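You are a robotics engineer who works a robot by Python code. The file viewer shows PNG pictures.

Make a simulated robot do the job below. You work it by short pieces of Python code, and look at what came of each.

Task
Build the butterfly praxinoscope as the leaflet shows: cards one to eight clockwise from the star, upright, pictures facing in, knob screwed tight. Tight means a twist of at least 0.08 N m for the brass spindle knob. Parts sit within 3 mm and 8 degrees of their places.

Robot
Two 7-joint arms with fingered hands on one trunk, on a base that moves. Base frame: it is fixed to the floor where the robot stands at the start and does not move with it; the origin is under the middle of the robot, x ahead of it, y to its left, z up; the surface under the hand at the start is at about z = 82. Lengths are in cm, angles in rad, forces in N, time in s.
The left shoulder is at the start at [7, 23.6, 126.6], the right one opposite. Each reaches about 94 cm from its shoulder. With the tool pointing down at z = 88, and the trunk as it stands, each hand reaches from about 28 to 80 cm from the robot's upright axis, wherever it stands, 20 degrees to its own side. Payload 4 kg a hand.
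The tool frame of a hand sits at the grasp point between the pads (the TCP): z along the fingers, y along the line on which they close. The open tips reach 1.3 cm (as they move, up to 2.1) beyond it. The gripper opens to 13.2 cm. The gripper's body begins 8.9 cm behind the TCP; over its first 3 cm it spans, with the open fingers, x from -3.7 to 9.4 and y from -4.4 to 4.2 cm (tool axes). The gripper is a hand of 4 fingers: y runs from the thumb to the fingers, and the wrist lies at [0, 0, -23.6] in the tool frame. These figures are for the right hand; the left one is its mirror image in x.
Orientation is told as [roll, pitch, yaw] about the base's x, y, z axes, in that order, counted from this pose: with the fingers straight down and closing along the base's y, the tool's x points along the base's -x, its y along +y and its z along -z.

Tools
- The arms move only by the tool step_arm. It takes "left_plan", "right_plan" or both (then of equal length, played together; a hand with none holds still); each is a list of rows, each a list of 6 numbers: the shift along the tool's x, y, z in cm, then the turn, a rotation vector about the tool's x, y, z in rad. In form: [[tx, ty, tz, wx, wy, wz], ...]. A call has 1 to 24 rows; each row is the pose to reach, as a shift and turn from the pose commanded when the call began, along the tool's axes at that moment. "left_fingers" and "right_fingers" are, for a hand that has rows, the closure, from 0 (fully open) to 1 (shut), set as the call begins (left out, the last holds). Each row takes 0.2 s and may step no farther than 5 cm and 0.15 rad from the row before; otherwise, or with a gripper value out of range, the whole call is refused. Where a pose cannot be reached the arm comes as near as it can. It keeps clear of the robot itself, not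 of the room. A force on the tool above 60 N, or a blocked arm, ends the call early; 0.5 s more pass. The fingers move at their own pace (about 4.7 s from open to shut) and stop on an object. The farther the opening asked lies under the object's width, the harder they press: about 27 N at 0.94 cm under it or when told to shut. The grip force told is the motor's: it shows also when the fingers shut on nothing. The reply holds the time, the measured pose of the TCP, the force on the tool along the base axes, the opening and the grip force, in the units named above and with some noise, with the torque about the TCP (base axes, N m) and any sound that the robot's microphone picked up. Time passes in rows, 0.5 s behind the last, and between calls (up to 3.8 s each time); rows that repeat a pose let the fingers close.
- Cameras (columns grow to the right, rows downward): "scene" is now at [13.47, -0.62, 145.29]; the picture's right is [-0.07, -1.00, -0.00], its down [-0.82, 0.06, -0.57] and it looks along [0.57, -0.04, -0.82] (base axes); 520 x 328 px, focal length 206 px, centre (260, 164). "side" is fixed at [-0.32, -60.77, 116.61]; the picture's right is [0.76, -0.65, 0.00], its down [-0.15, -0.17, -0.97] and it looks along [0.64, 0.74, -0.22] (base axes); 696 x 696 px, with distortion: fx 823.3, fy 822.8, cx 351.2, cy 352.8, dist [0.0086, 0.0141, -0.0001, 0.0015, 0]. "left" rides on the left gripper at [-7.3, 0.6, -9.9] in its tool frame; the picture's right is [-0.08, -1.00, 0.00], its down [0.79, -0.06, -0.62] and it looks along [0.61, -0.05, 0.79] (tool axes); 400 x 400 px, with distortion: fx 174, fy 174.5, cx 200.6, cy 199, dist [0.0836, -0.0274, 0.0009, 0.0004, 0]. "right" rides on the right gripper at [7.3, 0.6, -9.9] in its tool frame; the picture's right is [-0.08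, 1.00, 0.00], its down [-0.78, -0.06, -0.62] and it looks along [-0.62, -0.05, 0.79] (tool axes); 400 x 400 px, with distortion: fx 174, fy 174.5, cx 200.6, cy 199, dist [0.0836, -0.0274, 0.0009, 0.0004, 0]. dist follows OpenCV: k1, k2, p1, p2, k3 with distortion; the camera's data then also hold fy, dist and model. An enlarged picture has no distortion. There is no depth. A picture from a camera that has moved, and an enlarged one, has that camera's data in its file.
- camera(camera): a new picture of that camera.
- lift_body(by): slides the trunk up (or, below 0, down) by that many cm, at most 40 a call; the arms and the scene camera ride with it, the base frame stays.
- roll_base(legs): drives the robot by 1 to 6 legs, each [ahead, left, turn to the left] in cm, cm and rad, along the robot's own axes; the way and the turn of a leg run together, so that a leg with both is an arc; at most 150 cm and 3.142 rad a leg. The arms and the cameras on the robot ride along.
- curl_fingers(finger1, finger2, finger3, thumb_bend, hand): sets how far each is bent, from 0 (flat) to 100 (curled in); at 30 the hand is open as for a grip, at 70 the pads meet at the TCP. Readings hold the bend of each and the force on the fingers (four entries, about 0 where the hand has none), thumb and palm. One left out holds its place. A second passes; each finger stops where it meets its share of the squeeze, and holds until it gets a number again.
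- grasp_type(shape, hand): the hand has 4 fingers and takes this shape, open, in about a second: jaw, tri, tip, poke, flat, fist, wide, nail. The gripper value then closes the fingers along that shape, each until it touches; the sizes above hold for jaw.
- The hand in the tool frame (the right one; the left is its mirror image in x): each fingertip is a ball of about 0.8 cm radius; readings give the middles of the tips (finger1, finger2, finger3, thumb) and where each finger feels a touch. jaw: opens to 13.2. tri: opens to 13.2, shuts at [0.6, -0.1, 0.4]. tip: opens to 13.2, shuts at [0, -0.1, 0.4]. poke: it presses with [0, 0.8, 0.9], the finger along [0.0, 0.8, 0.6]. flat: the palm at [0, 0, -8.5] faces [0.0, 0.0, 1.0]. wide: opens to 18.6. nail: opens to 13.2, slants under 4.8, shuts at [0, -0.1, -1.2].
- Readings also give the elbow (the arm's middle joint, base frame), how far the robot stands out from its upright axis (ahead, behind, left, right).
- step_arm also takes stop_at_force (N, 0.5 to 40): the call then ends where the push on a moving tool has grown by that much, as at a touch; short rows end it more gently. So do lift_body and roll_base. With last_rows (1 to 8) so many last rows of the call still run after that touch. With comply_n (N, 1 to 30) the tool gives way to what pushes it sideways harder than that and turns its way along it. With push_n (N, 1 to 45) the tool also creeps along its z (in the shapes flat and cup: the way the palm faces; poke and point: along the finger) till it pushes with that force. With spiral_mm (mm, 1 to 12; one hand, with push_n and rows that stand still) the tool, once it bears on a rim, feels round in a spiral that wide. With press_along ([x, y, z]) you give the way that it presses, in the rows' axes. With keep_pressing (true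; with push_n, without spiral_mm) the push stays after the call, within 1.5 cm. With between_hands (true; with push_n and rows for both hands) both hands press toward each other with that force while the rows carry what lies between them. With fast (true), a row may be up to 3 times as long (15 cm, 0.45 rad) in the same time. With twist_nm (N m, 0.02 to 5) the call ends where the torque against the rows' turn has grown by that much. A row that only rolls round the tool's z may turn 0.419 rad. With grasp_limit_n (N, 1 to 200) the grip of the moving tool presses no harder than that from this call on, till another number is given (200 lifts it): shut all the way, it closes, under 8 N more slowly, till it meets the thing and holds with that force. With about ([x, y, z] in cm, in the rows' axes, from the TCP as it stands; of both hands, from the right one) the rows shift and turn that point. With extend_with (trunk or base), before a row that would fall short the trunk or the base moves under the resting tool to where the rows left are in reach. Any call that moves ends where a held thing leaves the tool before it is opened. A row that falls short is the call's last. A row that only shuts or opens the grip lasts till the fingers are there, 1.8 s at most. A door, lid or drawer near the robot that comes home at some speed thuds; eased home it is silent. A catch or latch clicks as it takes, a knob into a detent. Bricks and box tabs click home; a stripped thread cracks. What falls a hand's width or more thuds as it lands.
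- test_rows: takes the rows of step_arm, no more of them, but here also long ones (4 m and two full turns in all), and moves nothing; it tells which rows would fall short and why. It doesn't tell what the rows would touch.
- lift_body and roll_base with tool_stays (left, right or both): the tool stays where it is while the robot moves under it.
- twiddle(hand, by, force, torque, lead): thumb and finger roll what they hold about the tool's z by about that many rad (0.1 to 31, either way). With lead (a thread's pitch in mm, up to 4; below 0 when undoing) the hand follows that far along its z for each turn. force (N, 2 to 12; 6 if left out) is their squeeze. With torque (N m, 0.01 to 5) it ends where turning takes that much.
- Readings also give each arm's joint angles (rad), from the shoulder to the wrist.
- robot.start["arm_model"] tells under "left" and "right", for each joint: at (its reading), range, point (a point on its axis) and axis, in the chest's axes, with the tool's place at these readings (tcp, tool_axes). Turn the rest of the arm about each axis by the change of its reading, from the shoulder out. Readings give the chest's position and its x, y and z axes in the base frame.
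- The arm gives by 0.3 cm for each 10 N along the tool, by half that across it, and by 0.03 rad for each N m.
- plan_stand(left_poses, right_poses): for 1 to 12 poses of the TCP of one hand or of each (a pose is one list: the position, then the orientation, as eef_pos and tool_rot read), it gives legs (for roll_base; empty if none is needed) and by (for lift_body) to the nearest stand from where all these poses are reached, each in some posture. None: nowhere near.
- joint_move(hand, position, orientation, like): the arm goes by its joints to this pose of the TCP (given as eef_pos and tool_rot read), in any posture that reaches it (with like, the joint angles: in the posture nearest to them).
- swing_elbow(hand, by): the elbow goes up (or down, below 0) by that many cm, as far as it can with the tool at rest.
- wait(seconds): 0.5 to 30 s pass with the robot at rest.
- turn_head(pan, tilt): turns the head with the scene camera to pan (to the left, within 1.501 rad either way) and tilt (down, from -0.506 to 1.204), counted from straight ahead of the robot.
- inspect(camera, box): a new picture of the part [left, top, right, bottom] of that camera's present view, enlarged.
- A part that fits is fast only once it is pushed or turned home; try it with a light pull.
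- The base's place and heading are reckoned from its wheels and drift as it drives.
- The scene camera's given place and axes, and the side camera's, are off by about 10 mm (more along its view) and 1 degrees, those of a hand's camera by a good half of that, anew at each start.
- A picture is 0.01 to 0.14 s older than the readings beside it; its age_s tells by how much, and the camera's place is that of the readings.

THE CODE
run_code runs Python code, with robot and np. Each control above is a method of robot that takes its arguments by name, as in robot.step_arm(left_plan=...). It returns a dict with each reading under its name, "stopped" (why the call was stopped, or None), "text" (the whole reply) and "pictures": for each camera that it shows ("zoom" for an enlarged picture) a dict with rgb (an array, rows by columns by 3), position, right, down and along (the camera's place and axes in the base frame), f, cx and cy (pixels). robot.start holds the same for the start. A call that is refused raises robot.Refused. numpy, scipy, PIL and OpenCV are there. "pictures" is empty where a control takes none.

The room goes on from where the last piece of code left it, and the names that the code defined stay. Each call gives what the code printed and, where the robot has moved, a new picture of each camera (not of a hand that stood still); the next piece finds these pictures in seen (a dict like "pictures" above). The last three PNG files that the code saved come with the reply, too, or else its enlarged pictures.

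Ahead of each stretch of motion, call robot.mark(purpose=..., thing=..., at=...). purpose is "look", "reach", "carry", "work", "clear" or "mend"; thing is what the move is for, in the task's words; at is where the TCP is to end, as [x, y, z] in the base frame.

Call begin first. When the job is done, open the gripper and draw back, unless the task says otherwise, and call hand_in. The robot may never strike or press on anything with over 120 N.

Request:
begin()

```text
The code runs in /workdir/runs/start0.
time: 0.0
left_eef_pos: [40.07, 9.42, 115.71]
left_tool_rot: [-0.001, 0.001, -0.001]
left_contact_force: [0.2, -0.6, 0.9]
left_torque: [0.02, -0.01, 0.02]
left_opening: 13.19
left_grip_force: 0.1
left_shape: jaw
left_bend: [30.0, 30.0, 30.0, 30.0]
left_finger forces: [0.0, 0.0, 0.0, 0.0, 0.1, 0.1]
left_fingertips: [[-2.28, 7.35, 0.54], [-0.02, 7.4, 0.52], [2.29, 7.5, 0.56], [-0.01, -7.57, 0.41]]
left_joint angles: [2.253, 0.51, -1.665, 2.121, -1.459, 0.63, -1.522]
left_elbow: [31.95, 37.72, 146.36]
right_eef_pos: [44.25, -19.9, 115.19]
right_tool_rot: [0.0, 0.002, 0.0]
right_contact_force: [-0.9, 0.0, 0.8]
right_torque: [0.0, 0.03, 0.03]
right_opening: 13.18
right_grip_force: 0.0
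right_shape: jaw
right_bend: [30.0, 30.0, 30.0, 30.0]
right_finger forces: [0.0, 0.1, 0.1, 0.0, 0.1, 0.1]
right_fingertips: [[2.29, 7.45, 0.42], [0.01, 7.42, 0.47], [-2.27, 7.47, 0.52], [0.01, -7.42, 0.4]]
right_joint angles: [2.377, 0.712, -1.934, 2.068, -1.461, 0.607, 1.279]
right_elbow: [27.16, -43.7, 146.29]
trunk travel left (down, up): [-74.5, 19.5]
robot x, y, heading: [-0.04, 0.06, -0.0]
stands out: [50.0, 28.8, 44.2, 51.7]
chest position: [0.42, -0.06, 126.53]
chest axes: [[1.0, 0.0, -0.0031], [0.0, 1.0, 0.0004], [0.0031, -0.0004, 1.0]]
head pan, tilt: [-0.072, 0.965]
at 0 s; pictures: scene, right, left, side
```

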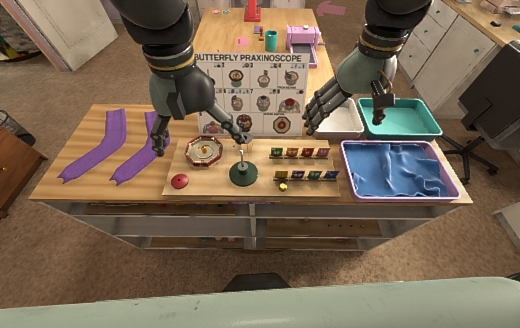

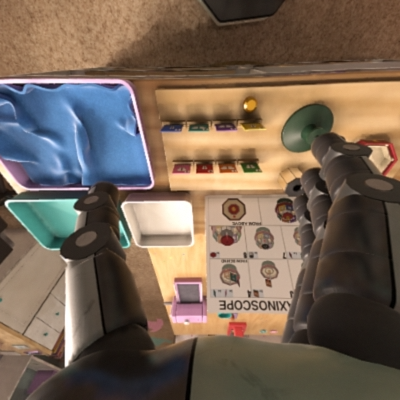

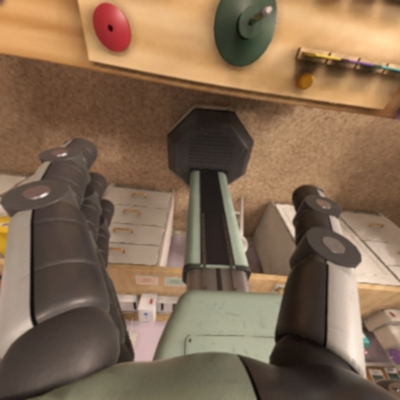

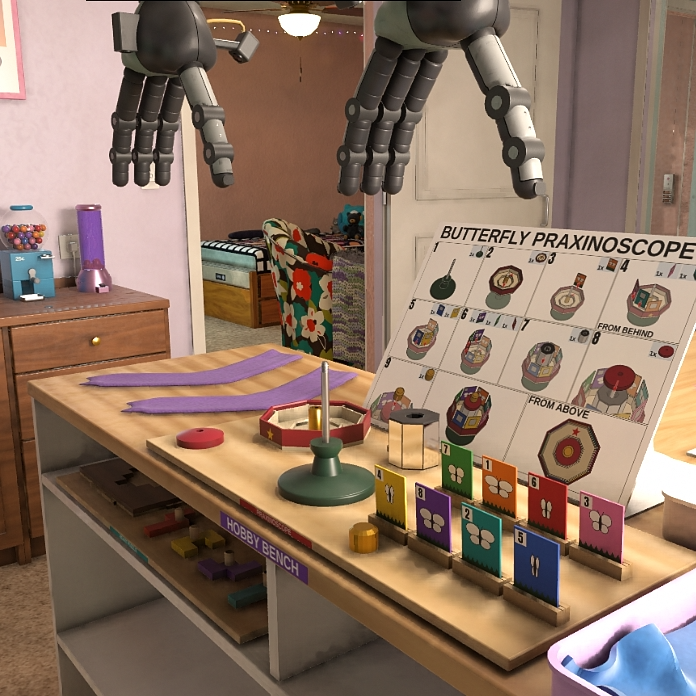

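```python
from PIL import Image
import os
print(os.getcwd())
def insp(cam, box, name):
    r=robot.inspect(camera=cam, box=box)
    p=r['pictures']['zoom']
    Image.fromarray(p['rgb']).save(name+'.png')
    print(name,p['rgb'].shape,{k:v for k,v in p.items() if k!='rgb'})
    return p
a=insp('side',[360,215,696,520],'leaf')
b=insp('scene',[185,45,315,140],'leaf2')
c=insp('scene',[160,125,350,205],'parts')
print(robot.start.keys())
print(robot.start['arm_model'])
```

```text
/workdir/runs/start0
leaf (696, 696, 3) {'position': array([ -0.32, -60.77, 116.61]), 'right': array([ 0.7562, -0.6544,  0.    ]), 'down': array([-0.1466, -0.1694, -0.9746]), 'along': array([ 0.6378,  0.7369, -0.224 ]), 'f': 1711.7, 'cx': -18.2, 'cy': 317.3, 'age_s': 0.082}
leaf2 (328, 520, 3) {'position': array([ 13.47,  -0.62, 145.29]), 'right': array([-7.120e-02, -9.975e-01, -1.000e-04]), 'down': array([-0.8219,  0.0587, -0.5666]), 'along': array([ 0.5652, -0.0402, -0.824 ]), 'f': 710.7, 'cx': 294.5, 'cy': 410.9, 'age_s': 0.05}
parts (328, 520, 3) {'position': array([ 13.47,  -0.62, 145.29]), 'right': array([-7.120e-02, -9.975e-01, -1.000e-04]), 'down': array([-0.8219,  0.0587, -0.5666]), 'along': array([ 0.5652, -0.0402, -0.824 ]), 'f': 563.4, 'cx': 273.7, 'cy': 161.3, 'age_s': 0.05}
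dict_keys(['stopped', 'text', 'time', 'left_eef_pos', 'left_tool_rot', 'left_contact_force', 'left_torque', 'left_opening', 'left_grip_force', 'left_shape', 'left_bend', 'left_finger forces', 'left_fingertips', 'left_joint angles', 'left_elbow', 'right_eef_pos', 'right_tool_rot', 'right_contact_force', 'right_torque', 'right_opening', 'right_grip_force', 'right_shape', 'right_bend', 'right_finger forces', 'right_fingertips', 'right_joint angles', 'right_elbow', 'trunk travel left (down, up)', 'robot x, y, heading', 'stands out', 'chest position', 'chest axes', 'head pan, tilt', 'pictures', 'arm_model'])
{'left': {'at': [2.2527, 0.50964, -1.6647, 2.12127, -1.45962, 0.63059, -1.52175], 'range': [[-1.15192, 2.96706], [-0.40143, 2.56563], [-2.56563, 2.56563], [0.03491, 2.51327], [-1.46608, 1.46608], [-2.00713, 2.00713], [-3.00197, 3.00197]], 'point': [[6.6, 16.27, 0.04], [6.6, 23.6, 0.04], [13.65, 28.68, 5.79], [31.45, 37.82, 19.96], [34.46, 9.8, 19.34], [39.12, 9.57, 13.02], [39.14, 9.56, 7.52]], 'axis': [[0.0, -1.0, 0.0004], [-0.6327, 0.0003, 0.7744], [-0.676, -0.488, -0.5522], [0.5945, 0.0816, -0.7999], [-0.8039, 0.0387, -0.5935], [0.0486, 0.9988, -0.0007], [-0.0048, 0.001, 1.0]], 'slides': [False, False, False, False, False, False, False], 'tcp': [39.23, 9.54, -10.61], 'tool_axes': [[-1.0, -0.0004, -0.0048], [-0.0004, 1.0, -0.001], [0.0048, -0.001, -1.0]]}, 'right': {'at': [2.37644, 0.71244, -1.93348, 2.06891, -1.46067, 0.6079, 1.27933], 'range': [[-1.15192, 2.96706], [-0.40143, 2.56563], [-2.56563, 2.56563], [0.03491, 2.51327], [-1.46608, 1.46608], [-2.00713, 2.00713], [-3.00197, 3.00197]], 'point': [[6.6, -16.18, 0.05], [6.6, -23.51, 0.06], [12.05, -30.32, 5.77], [26.88, -43.98, 19.7], [39.05, -18.56, 19.02], [43.37, -19.85, 12.6], [43.4, -19.85, 7.11]], 'axis': [[0.0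, -1.0, 0.0004], [0.7235, -0.0002, -0.6903], [0.5224, -0.6535, 0.5478], [-0.5163, 0.2688, 0.8131], [0.7832, -0.2359, 0.5753], [0.2876, 0.9577, 0.0012], [0.0053, -0.0003, -1.0]], 'slides': [False, False, False, False, False, False, False], 'tcp': [43.5, -19.86, -11.03], 'tool_axes': [[-1.0, 0.0002, -0.0053], [0.0002, 1.0, -0.0003], [0.0053, -0.0003, -1.0]]}}
at 0 s; pictures: leaf.png, leaf2.png, parts.png
```

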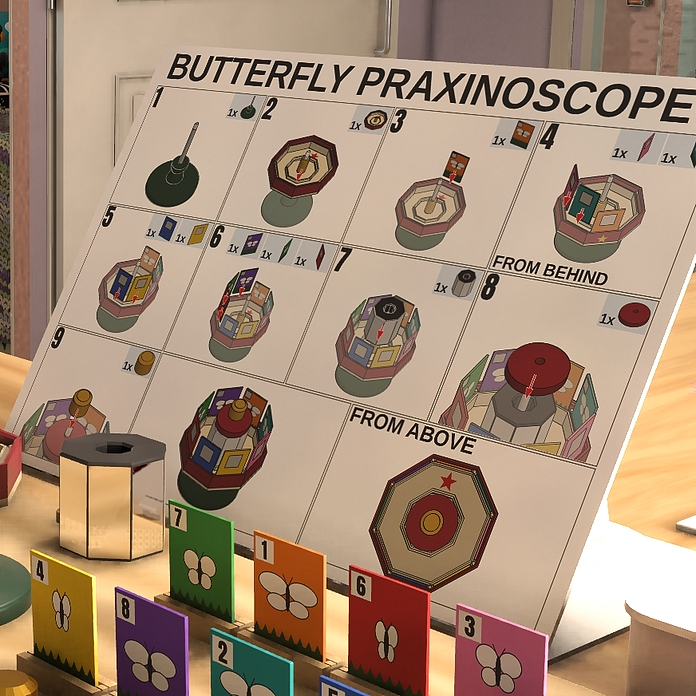

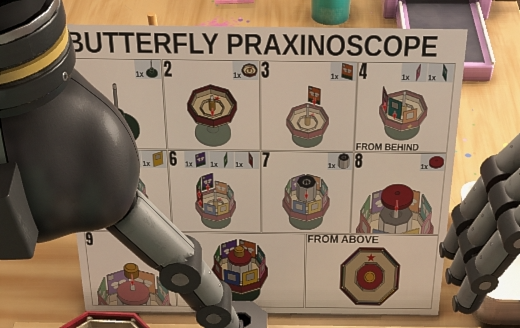

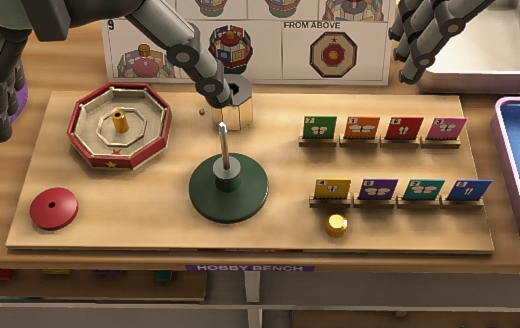

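```python
a=insp('side',[410,235,560,335],'l1')
a=insp('side',[530,245,696,350],'l2')
a=insp('side',[395,295,525,385],'l3')
```

```text
l1 (696, 696, 3) {'position': array([ -0.32, -60.77, 116.61]), 'right': array([ 0.7562, -0.6544,  0.    ]), 'down': array([-0.1466, -0.1694, -0.9746]), 'along': array([ 0.6378,  0.7369, -0.224 ]), 'f': 3827.8, 'cx': -273.4, 'cy': 663.0, 'age_s': 0.082}
l2 (696, 696, 3) {'position': array([ -0.32, -60.77, 116.61]), 'right': array([ 0.7562, -0.6544,  0.    ]), 'down': array([-0.1466, -0.1694, -0.9746]), 'along': array([ 0.6378,  0.7369, -0.224 ]), 'f': 3473.7, 'cx': -753.3, 'cy': 580.9, 'age_s': 0.082}
l3 (696, 696, 3) {'position': array([ -0.32, -60.77, 116.61]), 'right': array([ 0.7562, -0.6544,  0.    ]), 'down': array([-0.1466, -0.1694, -0.9746]), 'along': array([ 0.6378,  0.7369, -0.224 ]), 'f': 4413.5, 'cx': -234.7, 'cy': 416.5, 'age_s': 0.082}
at 0 s; pictures: l1.png, l2.png, l3.png
```

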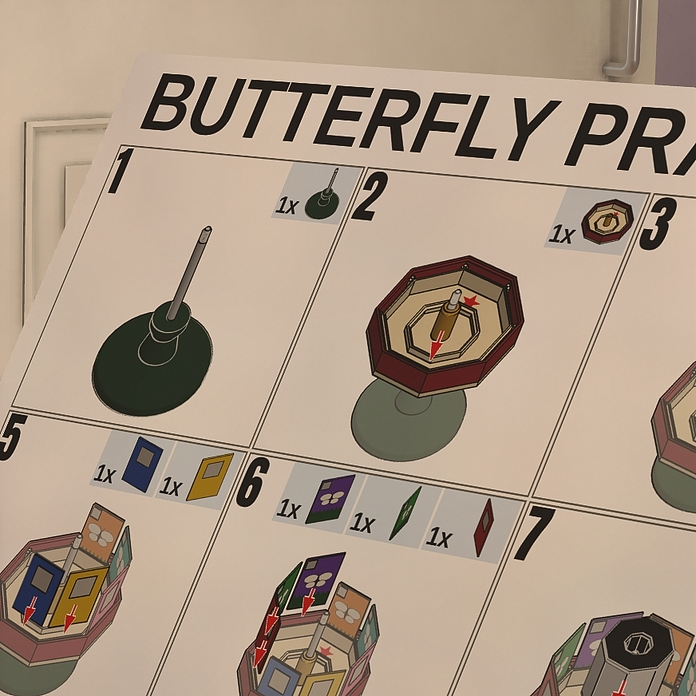

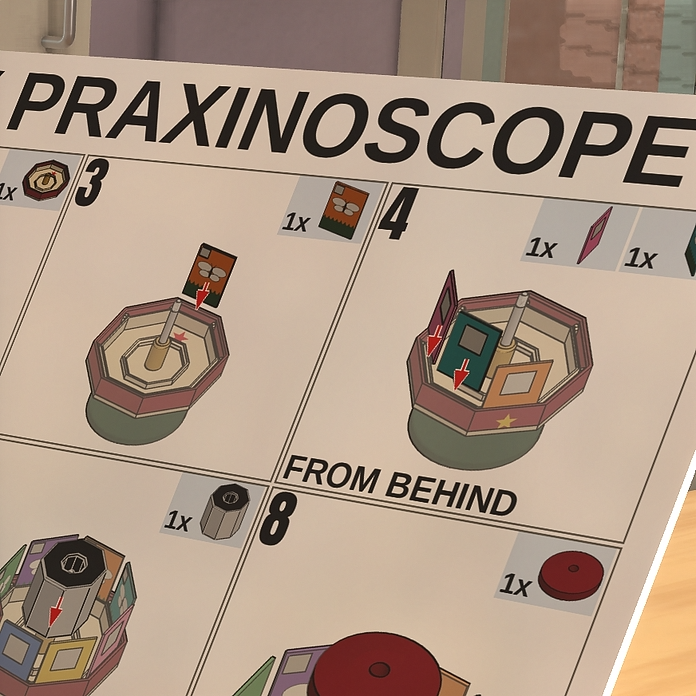

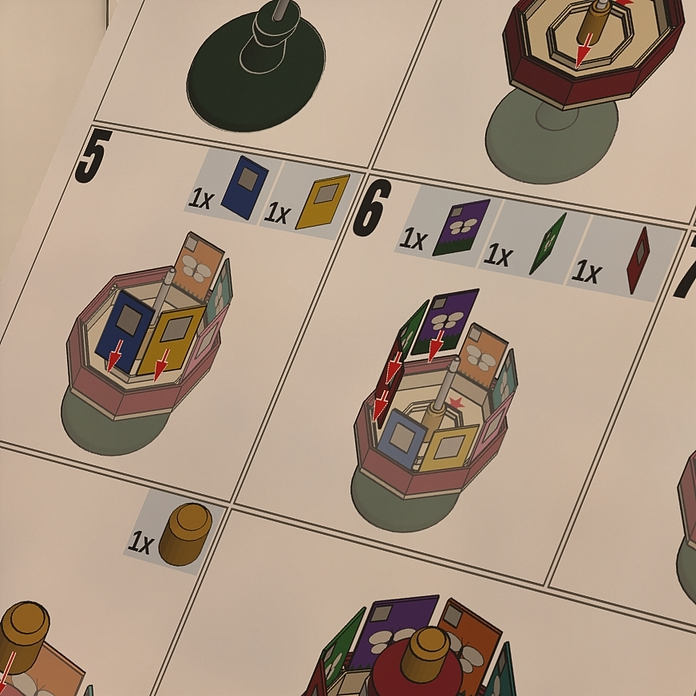

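```python
a=insp('side',[505,315,685,425],'l4')
a=insp('side',[365,355,510,450],'l5')
a=insp('side',[515,395,625,495],'l6')
```

```text
l4 (696, 696, 3) {'position': array([ -0.32, -60.77, 116.61]), 'right': array([ 0.7562, -0.6544,  0.    ]), 'down': array([-0.1466, -0.1694, -0.9746]), 'along': array([ 0.6378,  0.7369, -0.224 ]), 'f': 3201.1, 'cx': -597.2, 'cy': 281.0, 'age_s': 0.082}
l5 (696, 696, 3) {'position': array([ -0.32, -60.77, 116.61]), 'right': array([ 0.7562, -0.6544,  0.    ]), 'down': array([-0.1466, -0.1694, -0.9746]), 'along': array([ 0.6378,  0.7369, -0.224 ]), 'f': 3958.1, 'cx': -66.5, 'cy': 109.0, 'age_s': 0.082}
l6 (696, 696, 3) {'position': array([ -0.32, -60.77, 116.61]), 'right': array([ 0.7562, -0.6544,  0.    ]), 'down': array([-0.1466, -0.1694, -0.9746]), 'along': array([ 0.6378,  0.7369, -0.224 ]), 'f': 5229.8, 'cx': -1038.8, 'cy': -237.3, 'age_s': 0.082}
at 0 s; pictures: l4.png, l5.png, l6.png
```

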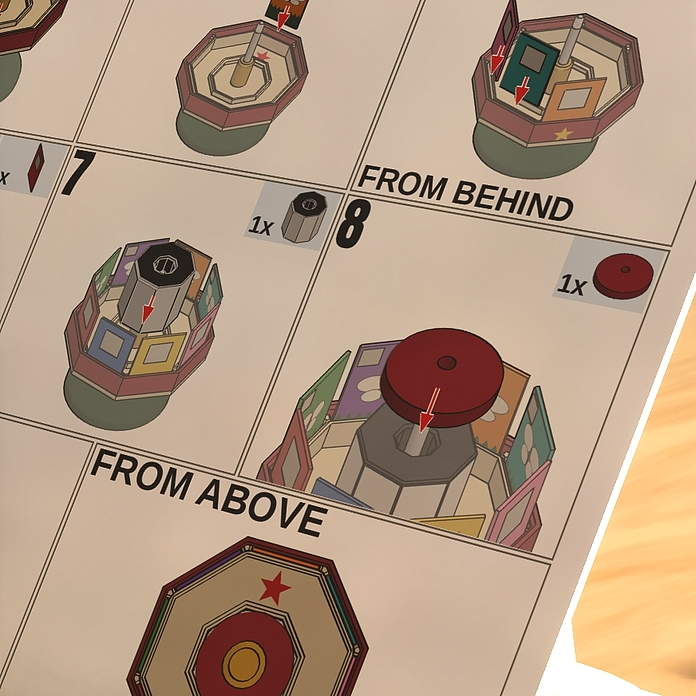

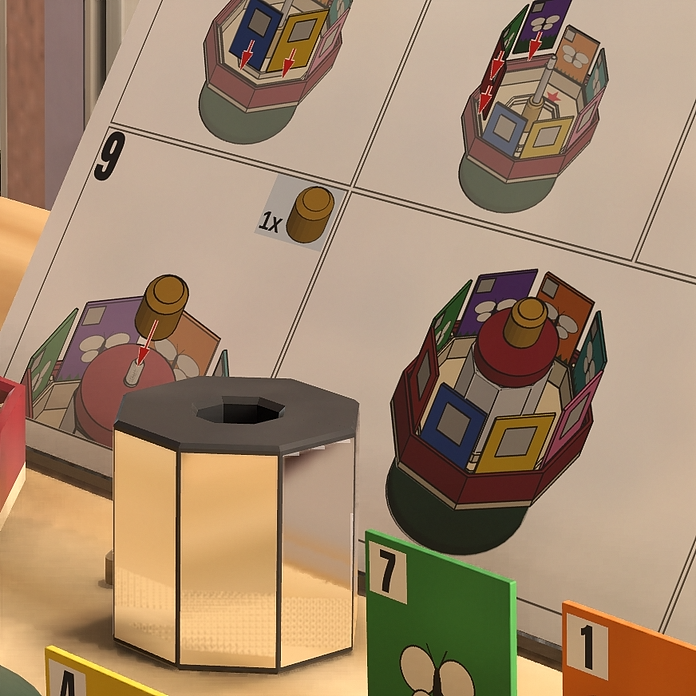

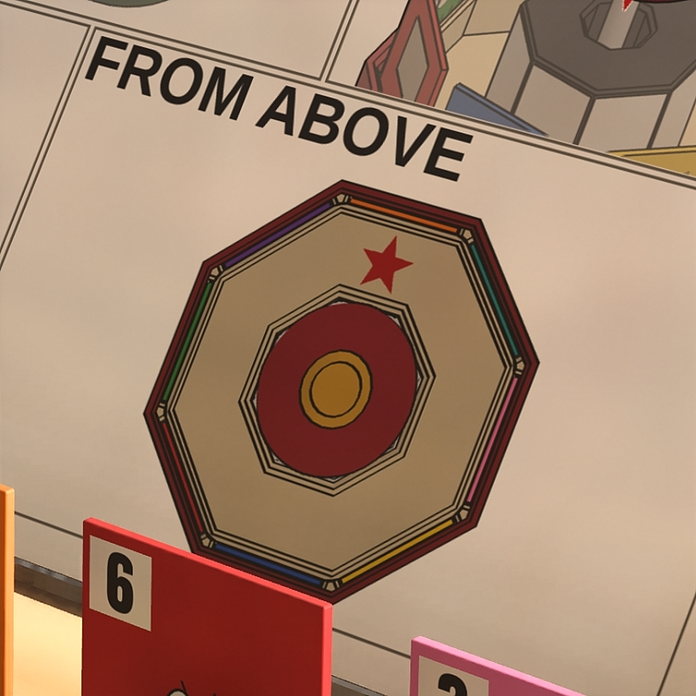

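```python
s1=insp('side',[250,350,390,520],'p1')
s2=insp('side',[340,400,500,570],'p2')
s3=insp('side',[450,445,640,635],'p3')
```

```text
p1 (696, 696, 3) {'position': array([ -0.32, -60.77, 116.61]), 'right': array([ 0.7562, -0.6544,  0.    ]), 'down': array([-0.1466, -0.1694, -0.9746]), 'along': array([ 0.6378,  0.7369, -0.224 ]), 'f': 3368.2, 'cx': 475.8, 'cy': 11.5, 'age_s': 0.082}
p2 (696, 696, 3) {'position': array([ -0.32, -60.77, 116.61]), 'right': array([ 0.7562, -0.6544,  0.    ]), 'down': array([-0.1466, -0.1694, -0.9746]), 'along': array([ 0.6378,  0.7369, -0.224 ]), 'f': 3369.8, 'cx': 66.8, 'cy': -193.1, 'age_s': 0.082}
p3 (696, 696, 3) {'position': array([ -0.32, -60.77, 116.61]), 'right': array([ 0.7562, -0.6544,  0.    ]), 'down': array([-0.1466, -0.1694, -0.9746]), 'along': array([ 0.6378,  0.7369, -0.224 ]), 'f': 3017.4, 'cx': -360.2, 'cy': -337.5, 'age_s': 0.082}
at 0 s; pictures: p1.png, p2.png, p3.png
```

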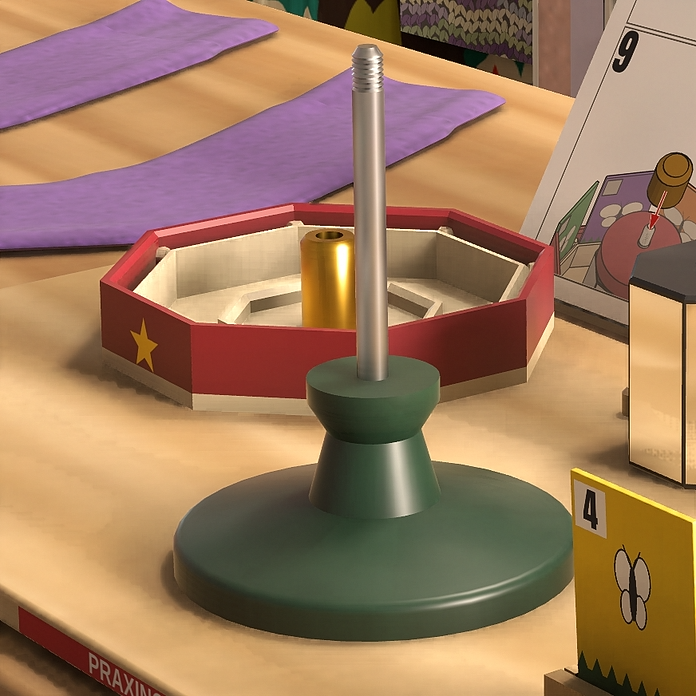

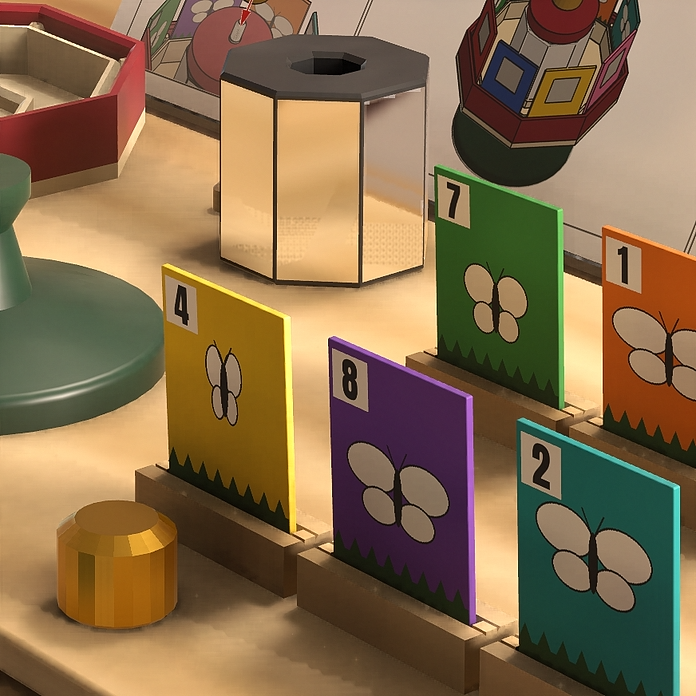

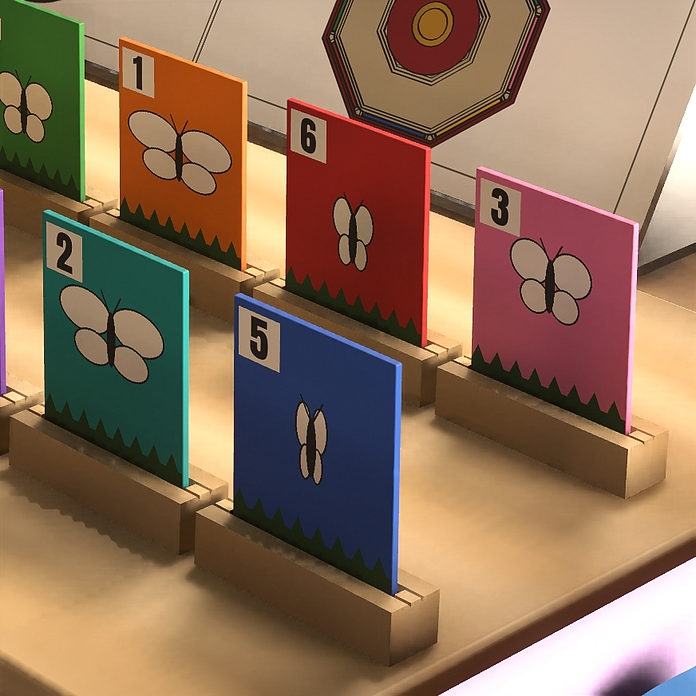

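```python
c1=insp('scene',[168,128,255,183],'c1')
c2=insp('scene',[210,135,297,190],'c2')
c3=insp('scene',[260,140,347,195],'c3')
```

```text
c1 (328, 520, 3) {'position': array([ 13.47,  -0.62, 145.29]), 'right': array([-7.120e-02, -9.975e-01, -1.000e-04]), 'down': array([-0.8219,  0.0587, -0.5666]), 'along': array([ 0.5652, -0.0402, -0.824 ]), 'f': 1227.6, 'cx': 549.2, 'cy': 214.7, 'age_s': 0.05}
c2 (328, 520, 3) {'position': array([ 13.47,  -0.62, 145.29]), 'right': array([-7.120e-02, -9.975e-01, -1.000e-04]), 'down': array([-0.8219,  0.0587, -0.5666]), 'along': array([ 0.5652, -0.0402, -0.824 ]), 'f': 1227.6, 'cx': 298.8, 'cy': 172.9, 'age_s': 0.05}
c3 (328, 520, 3) {'position': array([ 13.47,  -0.62, 145.29]), 'right': array([-7.120e-02, -9.975e-01, -1.000e-04]), 'down': array([-0.8219,  0.0587, -0.5666]), 'along': array([ 0.5652, -0.0402, -0.824 ]), 'f': 1227.6, 'cx': 0.6, 'cy': 143.1, 'age_s': 0.05}
at 0 s; pictures: c1.png, c2.png, c3.png
```

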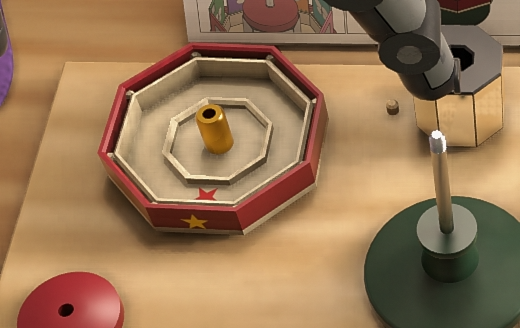

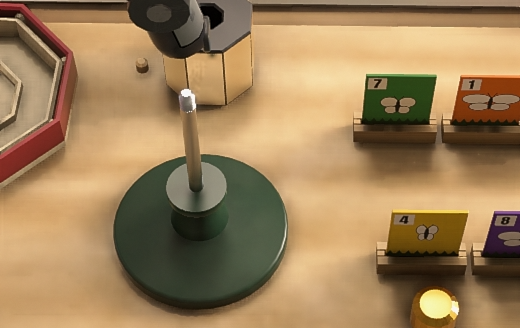

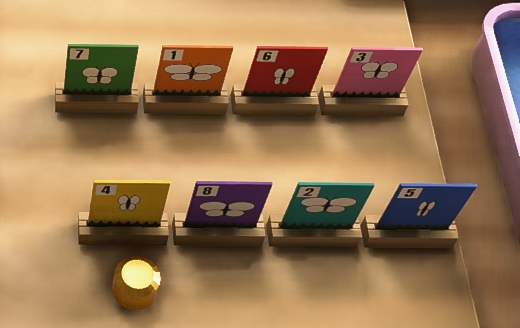

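```python
r1=insp('right',[155,85,275,205],'r1')
r2=insp('right',[270,85,400,215],'r2')
l1=insp('left',[190,0,320,130],'ll1')
```

```text
r1 (400, 400, 3) {'position': array([ 36.97, -19.38, 125.13]), 'right': array([ 7.72e-02,  9.97e-01, -3.00e-04]), 'down': array([ 0.7863, -0.0608,  0.6149]), 'along': array([ 0.6131, -0.0477, -0.7886]), 'f': 586.5, 'cx': 152.7, 'cy': 376.3, 'age_s': 0.037}
r2 (400, 400, 3) {'position': array([ 36.97, -19.38, 125.13]), 'right': array([ 7.72e-02,  9.97e-01, -3.00e-04]), 'down': array([ 0.7863, -0.0608,  0.6149]), 'along': array([ 0.6131, -0.0477, -0.7886]), 'f': 555.0, 'cx': -206.4, 'cy': 349.9, 'age_s': 0.037}
ll1 (400, 400, 3) {'position': array([ 47.18,  10.02, 125.38]), 'right': array([ 7.77e-02, -9.97e-01,  1.00e-04]), 'down': array([-0.7839, -0.061 ,  0.6179]), 'along': array([-0.616 , -0.0481, -0.7863]), 'f': 555.0, 'cx': 33.5, 'cy': 604.9, 'age_s': 0.038}
at 0 s; pictures: r1.png, r2.png, ll1.png
```

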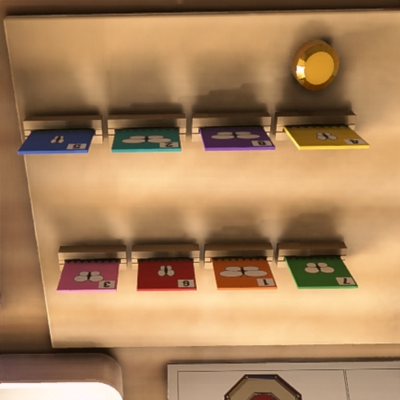

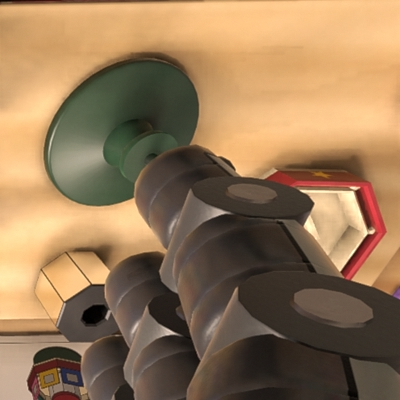

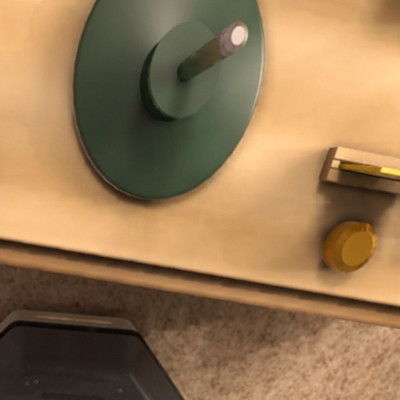

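```python
import cv2
from scipy.optimize import least_squares
from scipy.spatial.transform import Rotation as Rot
np.set_printoptions(precision=3,suppress=True,linewidth=160)
def camR(p):
    M=np.array([p['right'],p['down'],p['along']],float).T
    u,s,vt=np.linalg.svd(M); return u@vt
def ray(p,uv):
    d=camR(p)@np.array([(uv[0]-p['cx'])/p['f'],(uv[1]-p['cy'])/p['f'],1.0])
    return np.array(p['position'],float),d/np.linalg.norm(d)
def tri(obs,rf=None):
    rf=rf or ray
    A=np.zeros((3,3));b=np.zeros(3)
    rs=[rf(p,uv) for p,uv in obs]
    for o,d in rs:
        M=np.eye(3)-np.outer(d,d);A+=M;b+=M@o
    X=np.linalg.solve(A,b)
    return X,np.array([np.linalg.norm(np.cross(X-o,d)) for o,d in rs])
print('tip',tri([(s1,(367,46)),(c2,(187,94)),(l1,(238,37))]))
print('4L',tri([(s2,(163,266)),(c3,(93,181)),(r1,(369,148))]))
print('4R',tri([(s2,(290,317)),(c3,(170,182)),(r1,(299,149))]))
print('5L',tri([(s3,(237,294)),(c3,(399,184)),(r1,(88,152))]))
print('5R',tri([(s3,(399,363)),(c3,(477,184)),(r1,(18,153))]))
print('7L',tri([(s2,(436,166)),(c3,(67,45)),(r1,(358,287))]))
print('3R',tri([(s3,(637,223)),(c3,(421,48)),(r1,(58,290))]))
print('knob top',tri([(s2,(117,517)),(c3,(138,273)),(r1,(319,67)),(l1,(358,249))]))
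print('drum sleeve top',tri([(s1,(329,235)),(c1,(209,113))]))
print('prism top',tri([(s2,(327,64)),(r2,(94,315))]))
for k,p in robot.start['pictures'].items(): print(k,{a:b for a,b in p.items() if a!='rgb'})
```

```text
tip (array([51.432,  2.688, 97.005]), array([0.336, 0.513, 0.268]))
4L (array([48.544, -7.818, 89.653]), array([0.271, 0.363, 0.283]))
4R (array([ 48.308, -11.959,  89.652]), array([0.175, 0.299, 0.331]))
5L (array([ 47.594, -24.379,  89.463]), array([0.141, 0.211, 0.313]))
5R (array([ 47.331, -28.572,  89.472]), array([0.185, 0.224, 0.342]))
7L (array([57.866, -7.339, 89.803]), array([0.244, 0.377, 0.388]))
3R (array([ 56.762, -27.977,  89.534]), array([0.322, 0.269, 0.503]))
knob top (array([ 44.958, -10.132,  85.391]), array([0.208, 0.468, 0.308, 0.143]))
drum sleeve top (array([61.598, 16.85 , 87.129]), array([0.629, 0.629]))
prism top (array([63.766,  2.409, 88.642]), array([0.121, 0.121]))
scene {'position': array([ 13.47,  -0.62, 145.29]), 'right': array([-0.071, -0.998, -0.   ]), 'down': array([-0.822,  0.059, -0.567]), 'along': array([ 0.565, -0.04 , -0.824]), 'f': 205.8, 'cx': 260.0, 'cy': 164.0, 'age_s': 0.05}
right {'position': array([ 36.97, -19.38, 125.13]), 'right': array([ 0.077,  0.997, -0.   ]), 'down': array([ 0.786, -0.061,  0.615]), 'along': array([ 0.613, -0.048, -0.789]), 'f': 174.0, 'cx': 200.6, 'cy': 199.0, 'fy': 174.5, 'dist': array([ 0.084, -0.027,  0.001,  0.   ,  0.   ]), 'model': 'radial', 'age_s': 0.037}
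left {'position': array([ 47.18,  10.02, 125.38]), 'right': array([ 0.078, -0.997,  0.   ]), 'down': array([-0.784, -0.061,  0.618]), 'along': array([-0.616, -0.048, -0.786]), 'f': 174.0, 'cx': 200.6, 'cy': 199.0, 'fy': 174.5, 'dist': array([ 0.084, -0.027,  0.001,  0.   ,  0.   ]), 'model': 'radial', 'age_s': 0.038}
side {'position': array([ -0.32, -60.77, 116.61]), 'right': array([ 0.756, -0.654,  0.   ]), 'down': array([-0.147, -0.169, -0.975]), 'along': array([ 0.638,  0.737, -0.224]), 'f': 823.3, 'cx': 351.2, 'cy': 352.8, 'fy': 822.8, 'dist': array([ 0.009,  0.014, -0.   ,  0.002,  0.   ]), 'model': 'radial', 'age_s': 0.082}
at 0 s; pictures: none, as the robot has not moved
```

```python
f1=insp('side',[320,90,436,206],'f1')
f2=insp('side',[460,90,576,206],'f2')
s4=insp('side',[257,365,373,481],'s4')
```

```text
f1 (696, 696, 3) {'position': array([ -0.32, -60.77, 116.61]), 'right': array([ 0.756, -0.654,  0.   ]), 'down': array([-0.147, -0.169, -0.975]), 'along': array([ 0.638,  0.737, -0.224]), 'f': 4938.6, 'cx': 187.8, 'cy': 1576.2, 'age_s': 0.082}
f2 (696, 696, 3) {'position': array([ -0.32, -60.77, 116.61]), 'right': array([ 0.756, -0.654,  0.   ]), 'down': array([-0.147, -0.169, -0.975]), 'along': array([ 0.638,  0.737, -0.224]), 'f': 4945.5, 'cx': -651.2, 'cy': 1576.7, 'age_s': 0.082}
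s4 (696, 696, 3) {'position': array([ -0.32, -60.77, 116.61]), 'right': array([ 0.756, -0.654,  0.   ]), 'down': array([-0.147, -0.169, -0.975]), 'along': array([ 0.638,  0.737, -0.224]), 'f': 4935.2, 'cx': 565.0, 'cy': -73.2, 'age_s': 0.082}
at 0 s; pictures: f1.png, f2.png, s4.png
```

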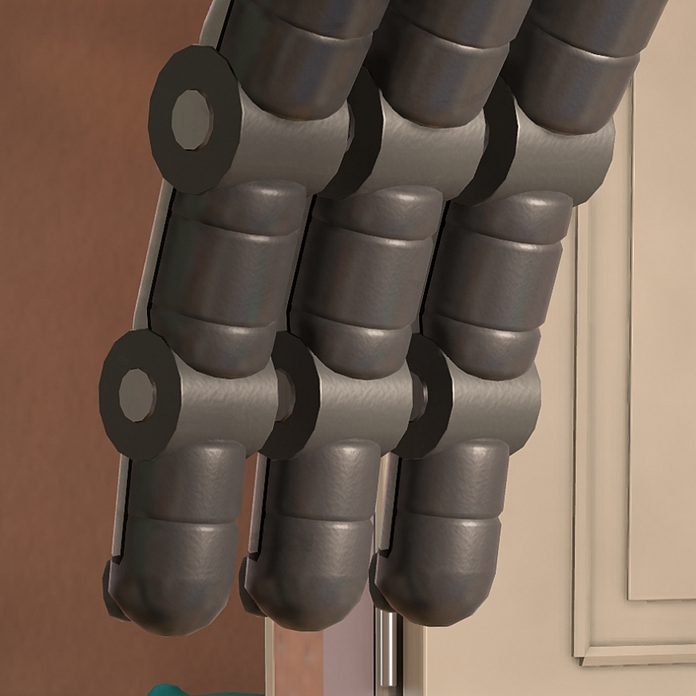

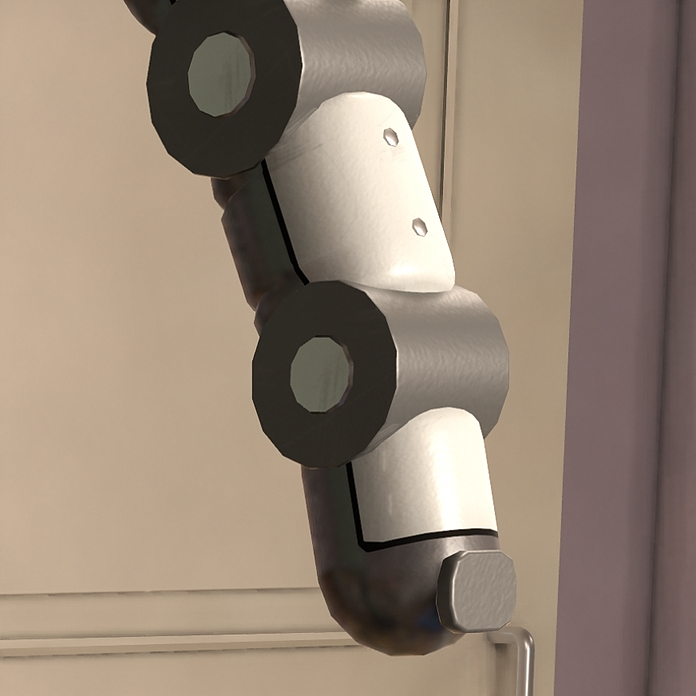

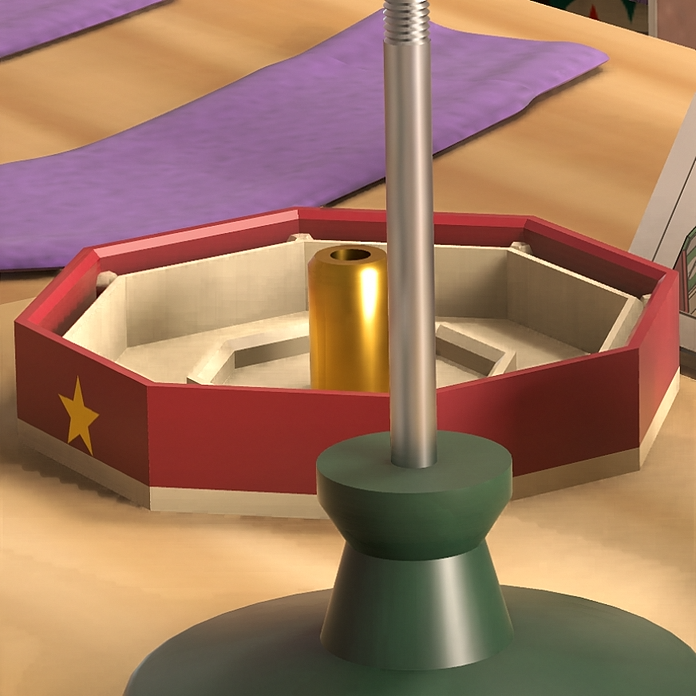

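```python
f3=insp('side',[105,75,241,211],'f3')
s5=insp('side',[140,385,256,501],'s5')
s6=insp('side',[268,410,384,526],'s6')
r=robot.camera(camera='side'); print(r.keys()); print(r['text'])
```

```text
f3 (696, 696, 3) {'position': array([ -0.32, -60.77, 116.61]), 'right': array([ 0.756, -0.654,  0.   ]), 'down': array([-0.147, -0.169, -0.975]), 'along': array([ 0.638,  0.737, -0.224]), 'f': 4211.8, 'cx': 1259.7, 'cy': 1421.0, 'age_s': 0.082}
s5 (696, 696, 3) {'position': array([ -0.32, -60.77, 116.61]), 'right': array([ 0.756, -0.654,  0.   ]), 'down': array([-0.147, -0.169, -0.975]), 'along': array([ 0.638,  0.737, -0.224]), 'f': 4935.2, 'cx': 1266.7, 'cy': -193.3, 'age_s': 0.082}
s6 (696, 696, 3) {'position': array([ -0.32, -60.77, 116.61]), 'right': array([ 0.756, -0.654,  0.   ]), 'down': array([-0.147, -0.169, -0.975]), 'along': array([ 0.638,  0.737, -0.224]), 'f': 4938.6, 'cx': 499.2, 'cy': -343.5, 'age_s': 0.082}
dict_keys(['stopped', 'text', 'taken', 'pictures'])
taken
at 0 s; pictures: f3.png, s5.png, s6.png
```

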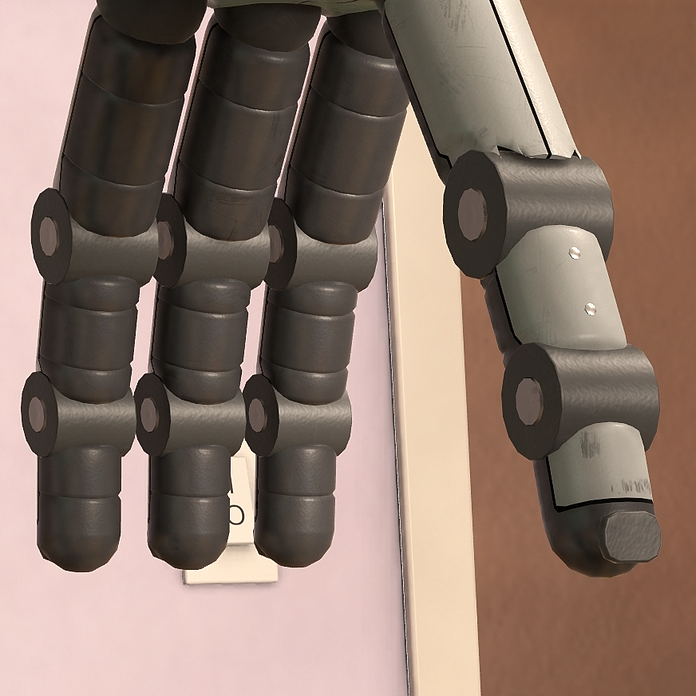

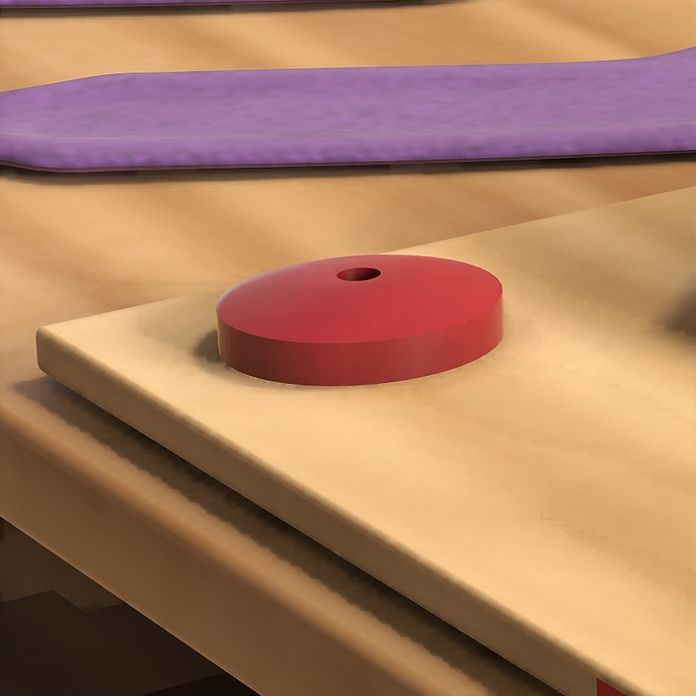

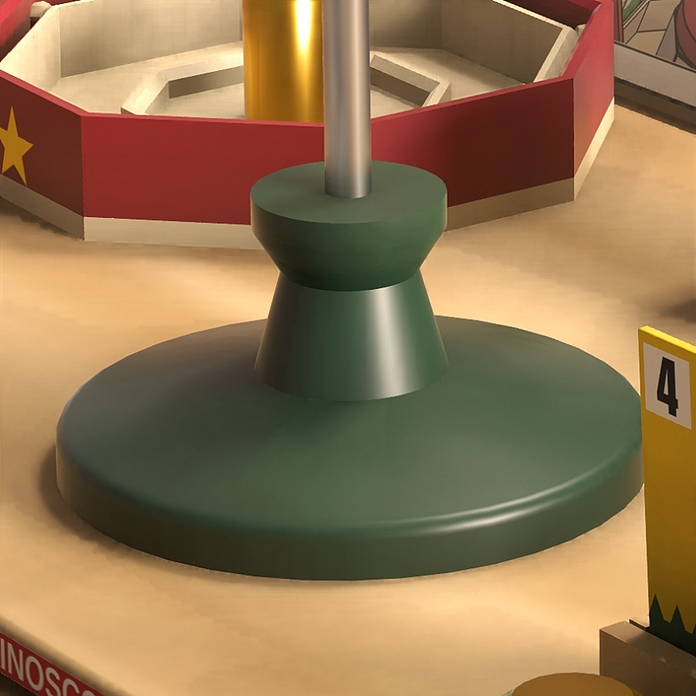

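```python
def Z(cam,box):
    p=robot.inspect(camera=cam,box=[int(round(v)) for v in box])['pictures']['zoom']; p['cam']=cam; return p
for p in (s1,s2,s3,s4,s5,s6,f1,f2,f3): p['cam']='side'
for p in (c1,c2,c3): p['cam']='scene'
r1['cam']=r2['cam']='right'; l1['cam']='left'
def show(p,name,k=2,pts=None,lines=None,gamma=None):
    im=p['rgb'].copy()
    if gamma: im=(255*(im/255.)**gamma).astype(np.uint8)
    im=cv2.resize(im,None,fx=k,fy=k,interpolation=cv2.INTER_CUBIC)
    def q(u): return (int(round((u[0]*k-0.5)*16)),int(round((u[1]*k-0.5)*16)))
    for L in (lines or []):
        for a,b in zip(L[:-1],L[1:]):
            if np.abs(a).max()<1e4 and np.abs(b).max()<1e4: cv2.line(im,q(a),q(b),(0,255,255),1,cv2.LINE_AA,4)
    for u in (pts if pts is not None else []):
        if np.abs(u).max()<1e4: cv2.circle(im,q(u),48,(0,255,0),1,cv2.LINE_AA,4)
    Image.fromarray(im).save(name+'.png')
l2=Z('left',[70,0,150,80]); l3=Z('left',[290,20,400,130]); c4=Z('scene',[228,98,328,161])
show(l2,'a');show(l3,'b');show(c4,'c',gamma=0.7)
```

```text
at 0 s; pictures: a.png, b.png, c.png
```

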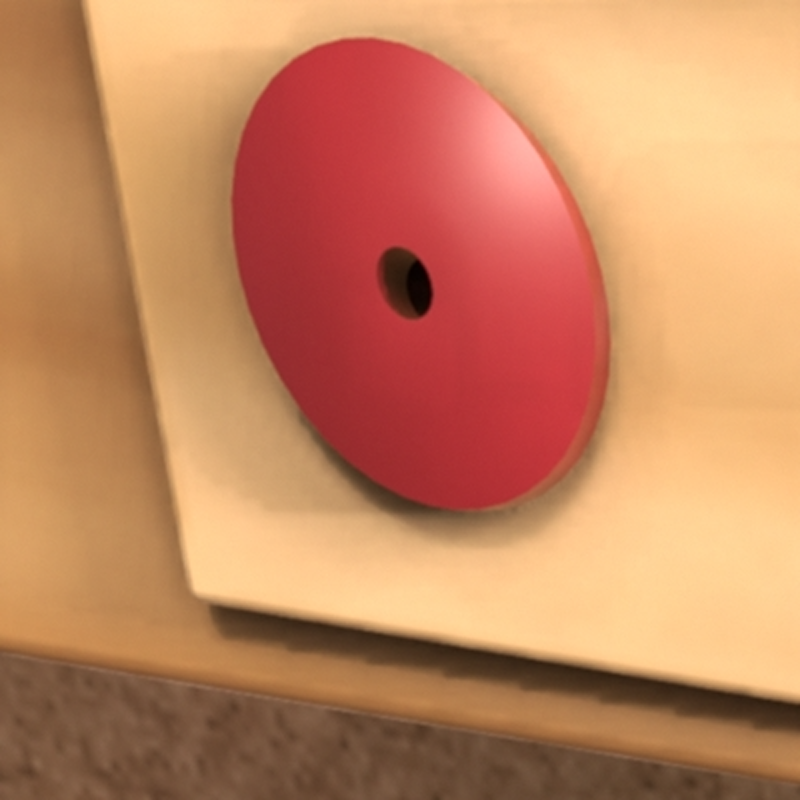

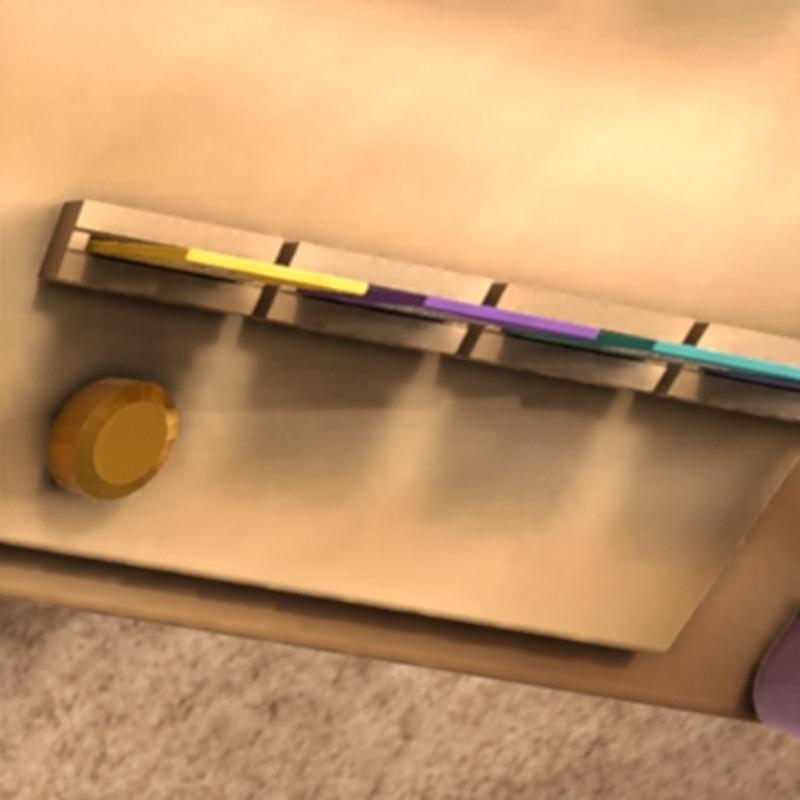

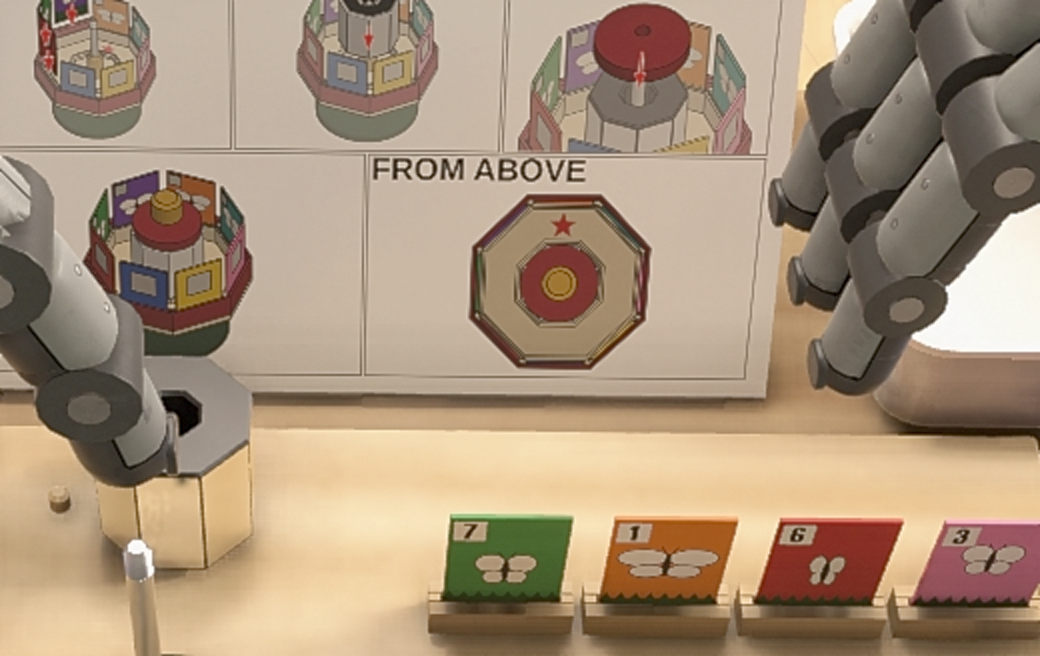

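```python
show(r1,'a',2.5);show(c1,'b');show(c3,'c')
```

```text
at 0 s; pictures: a.png, b.png, c.png
```

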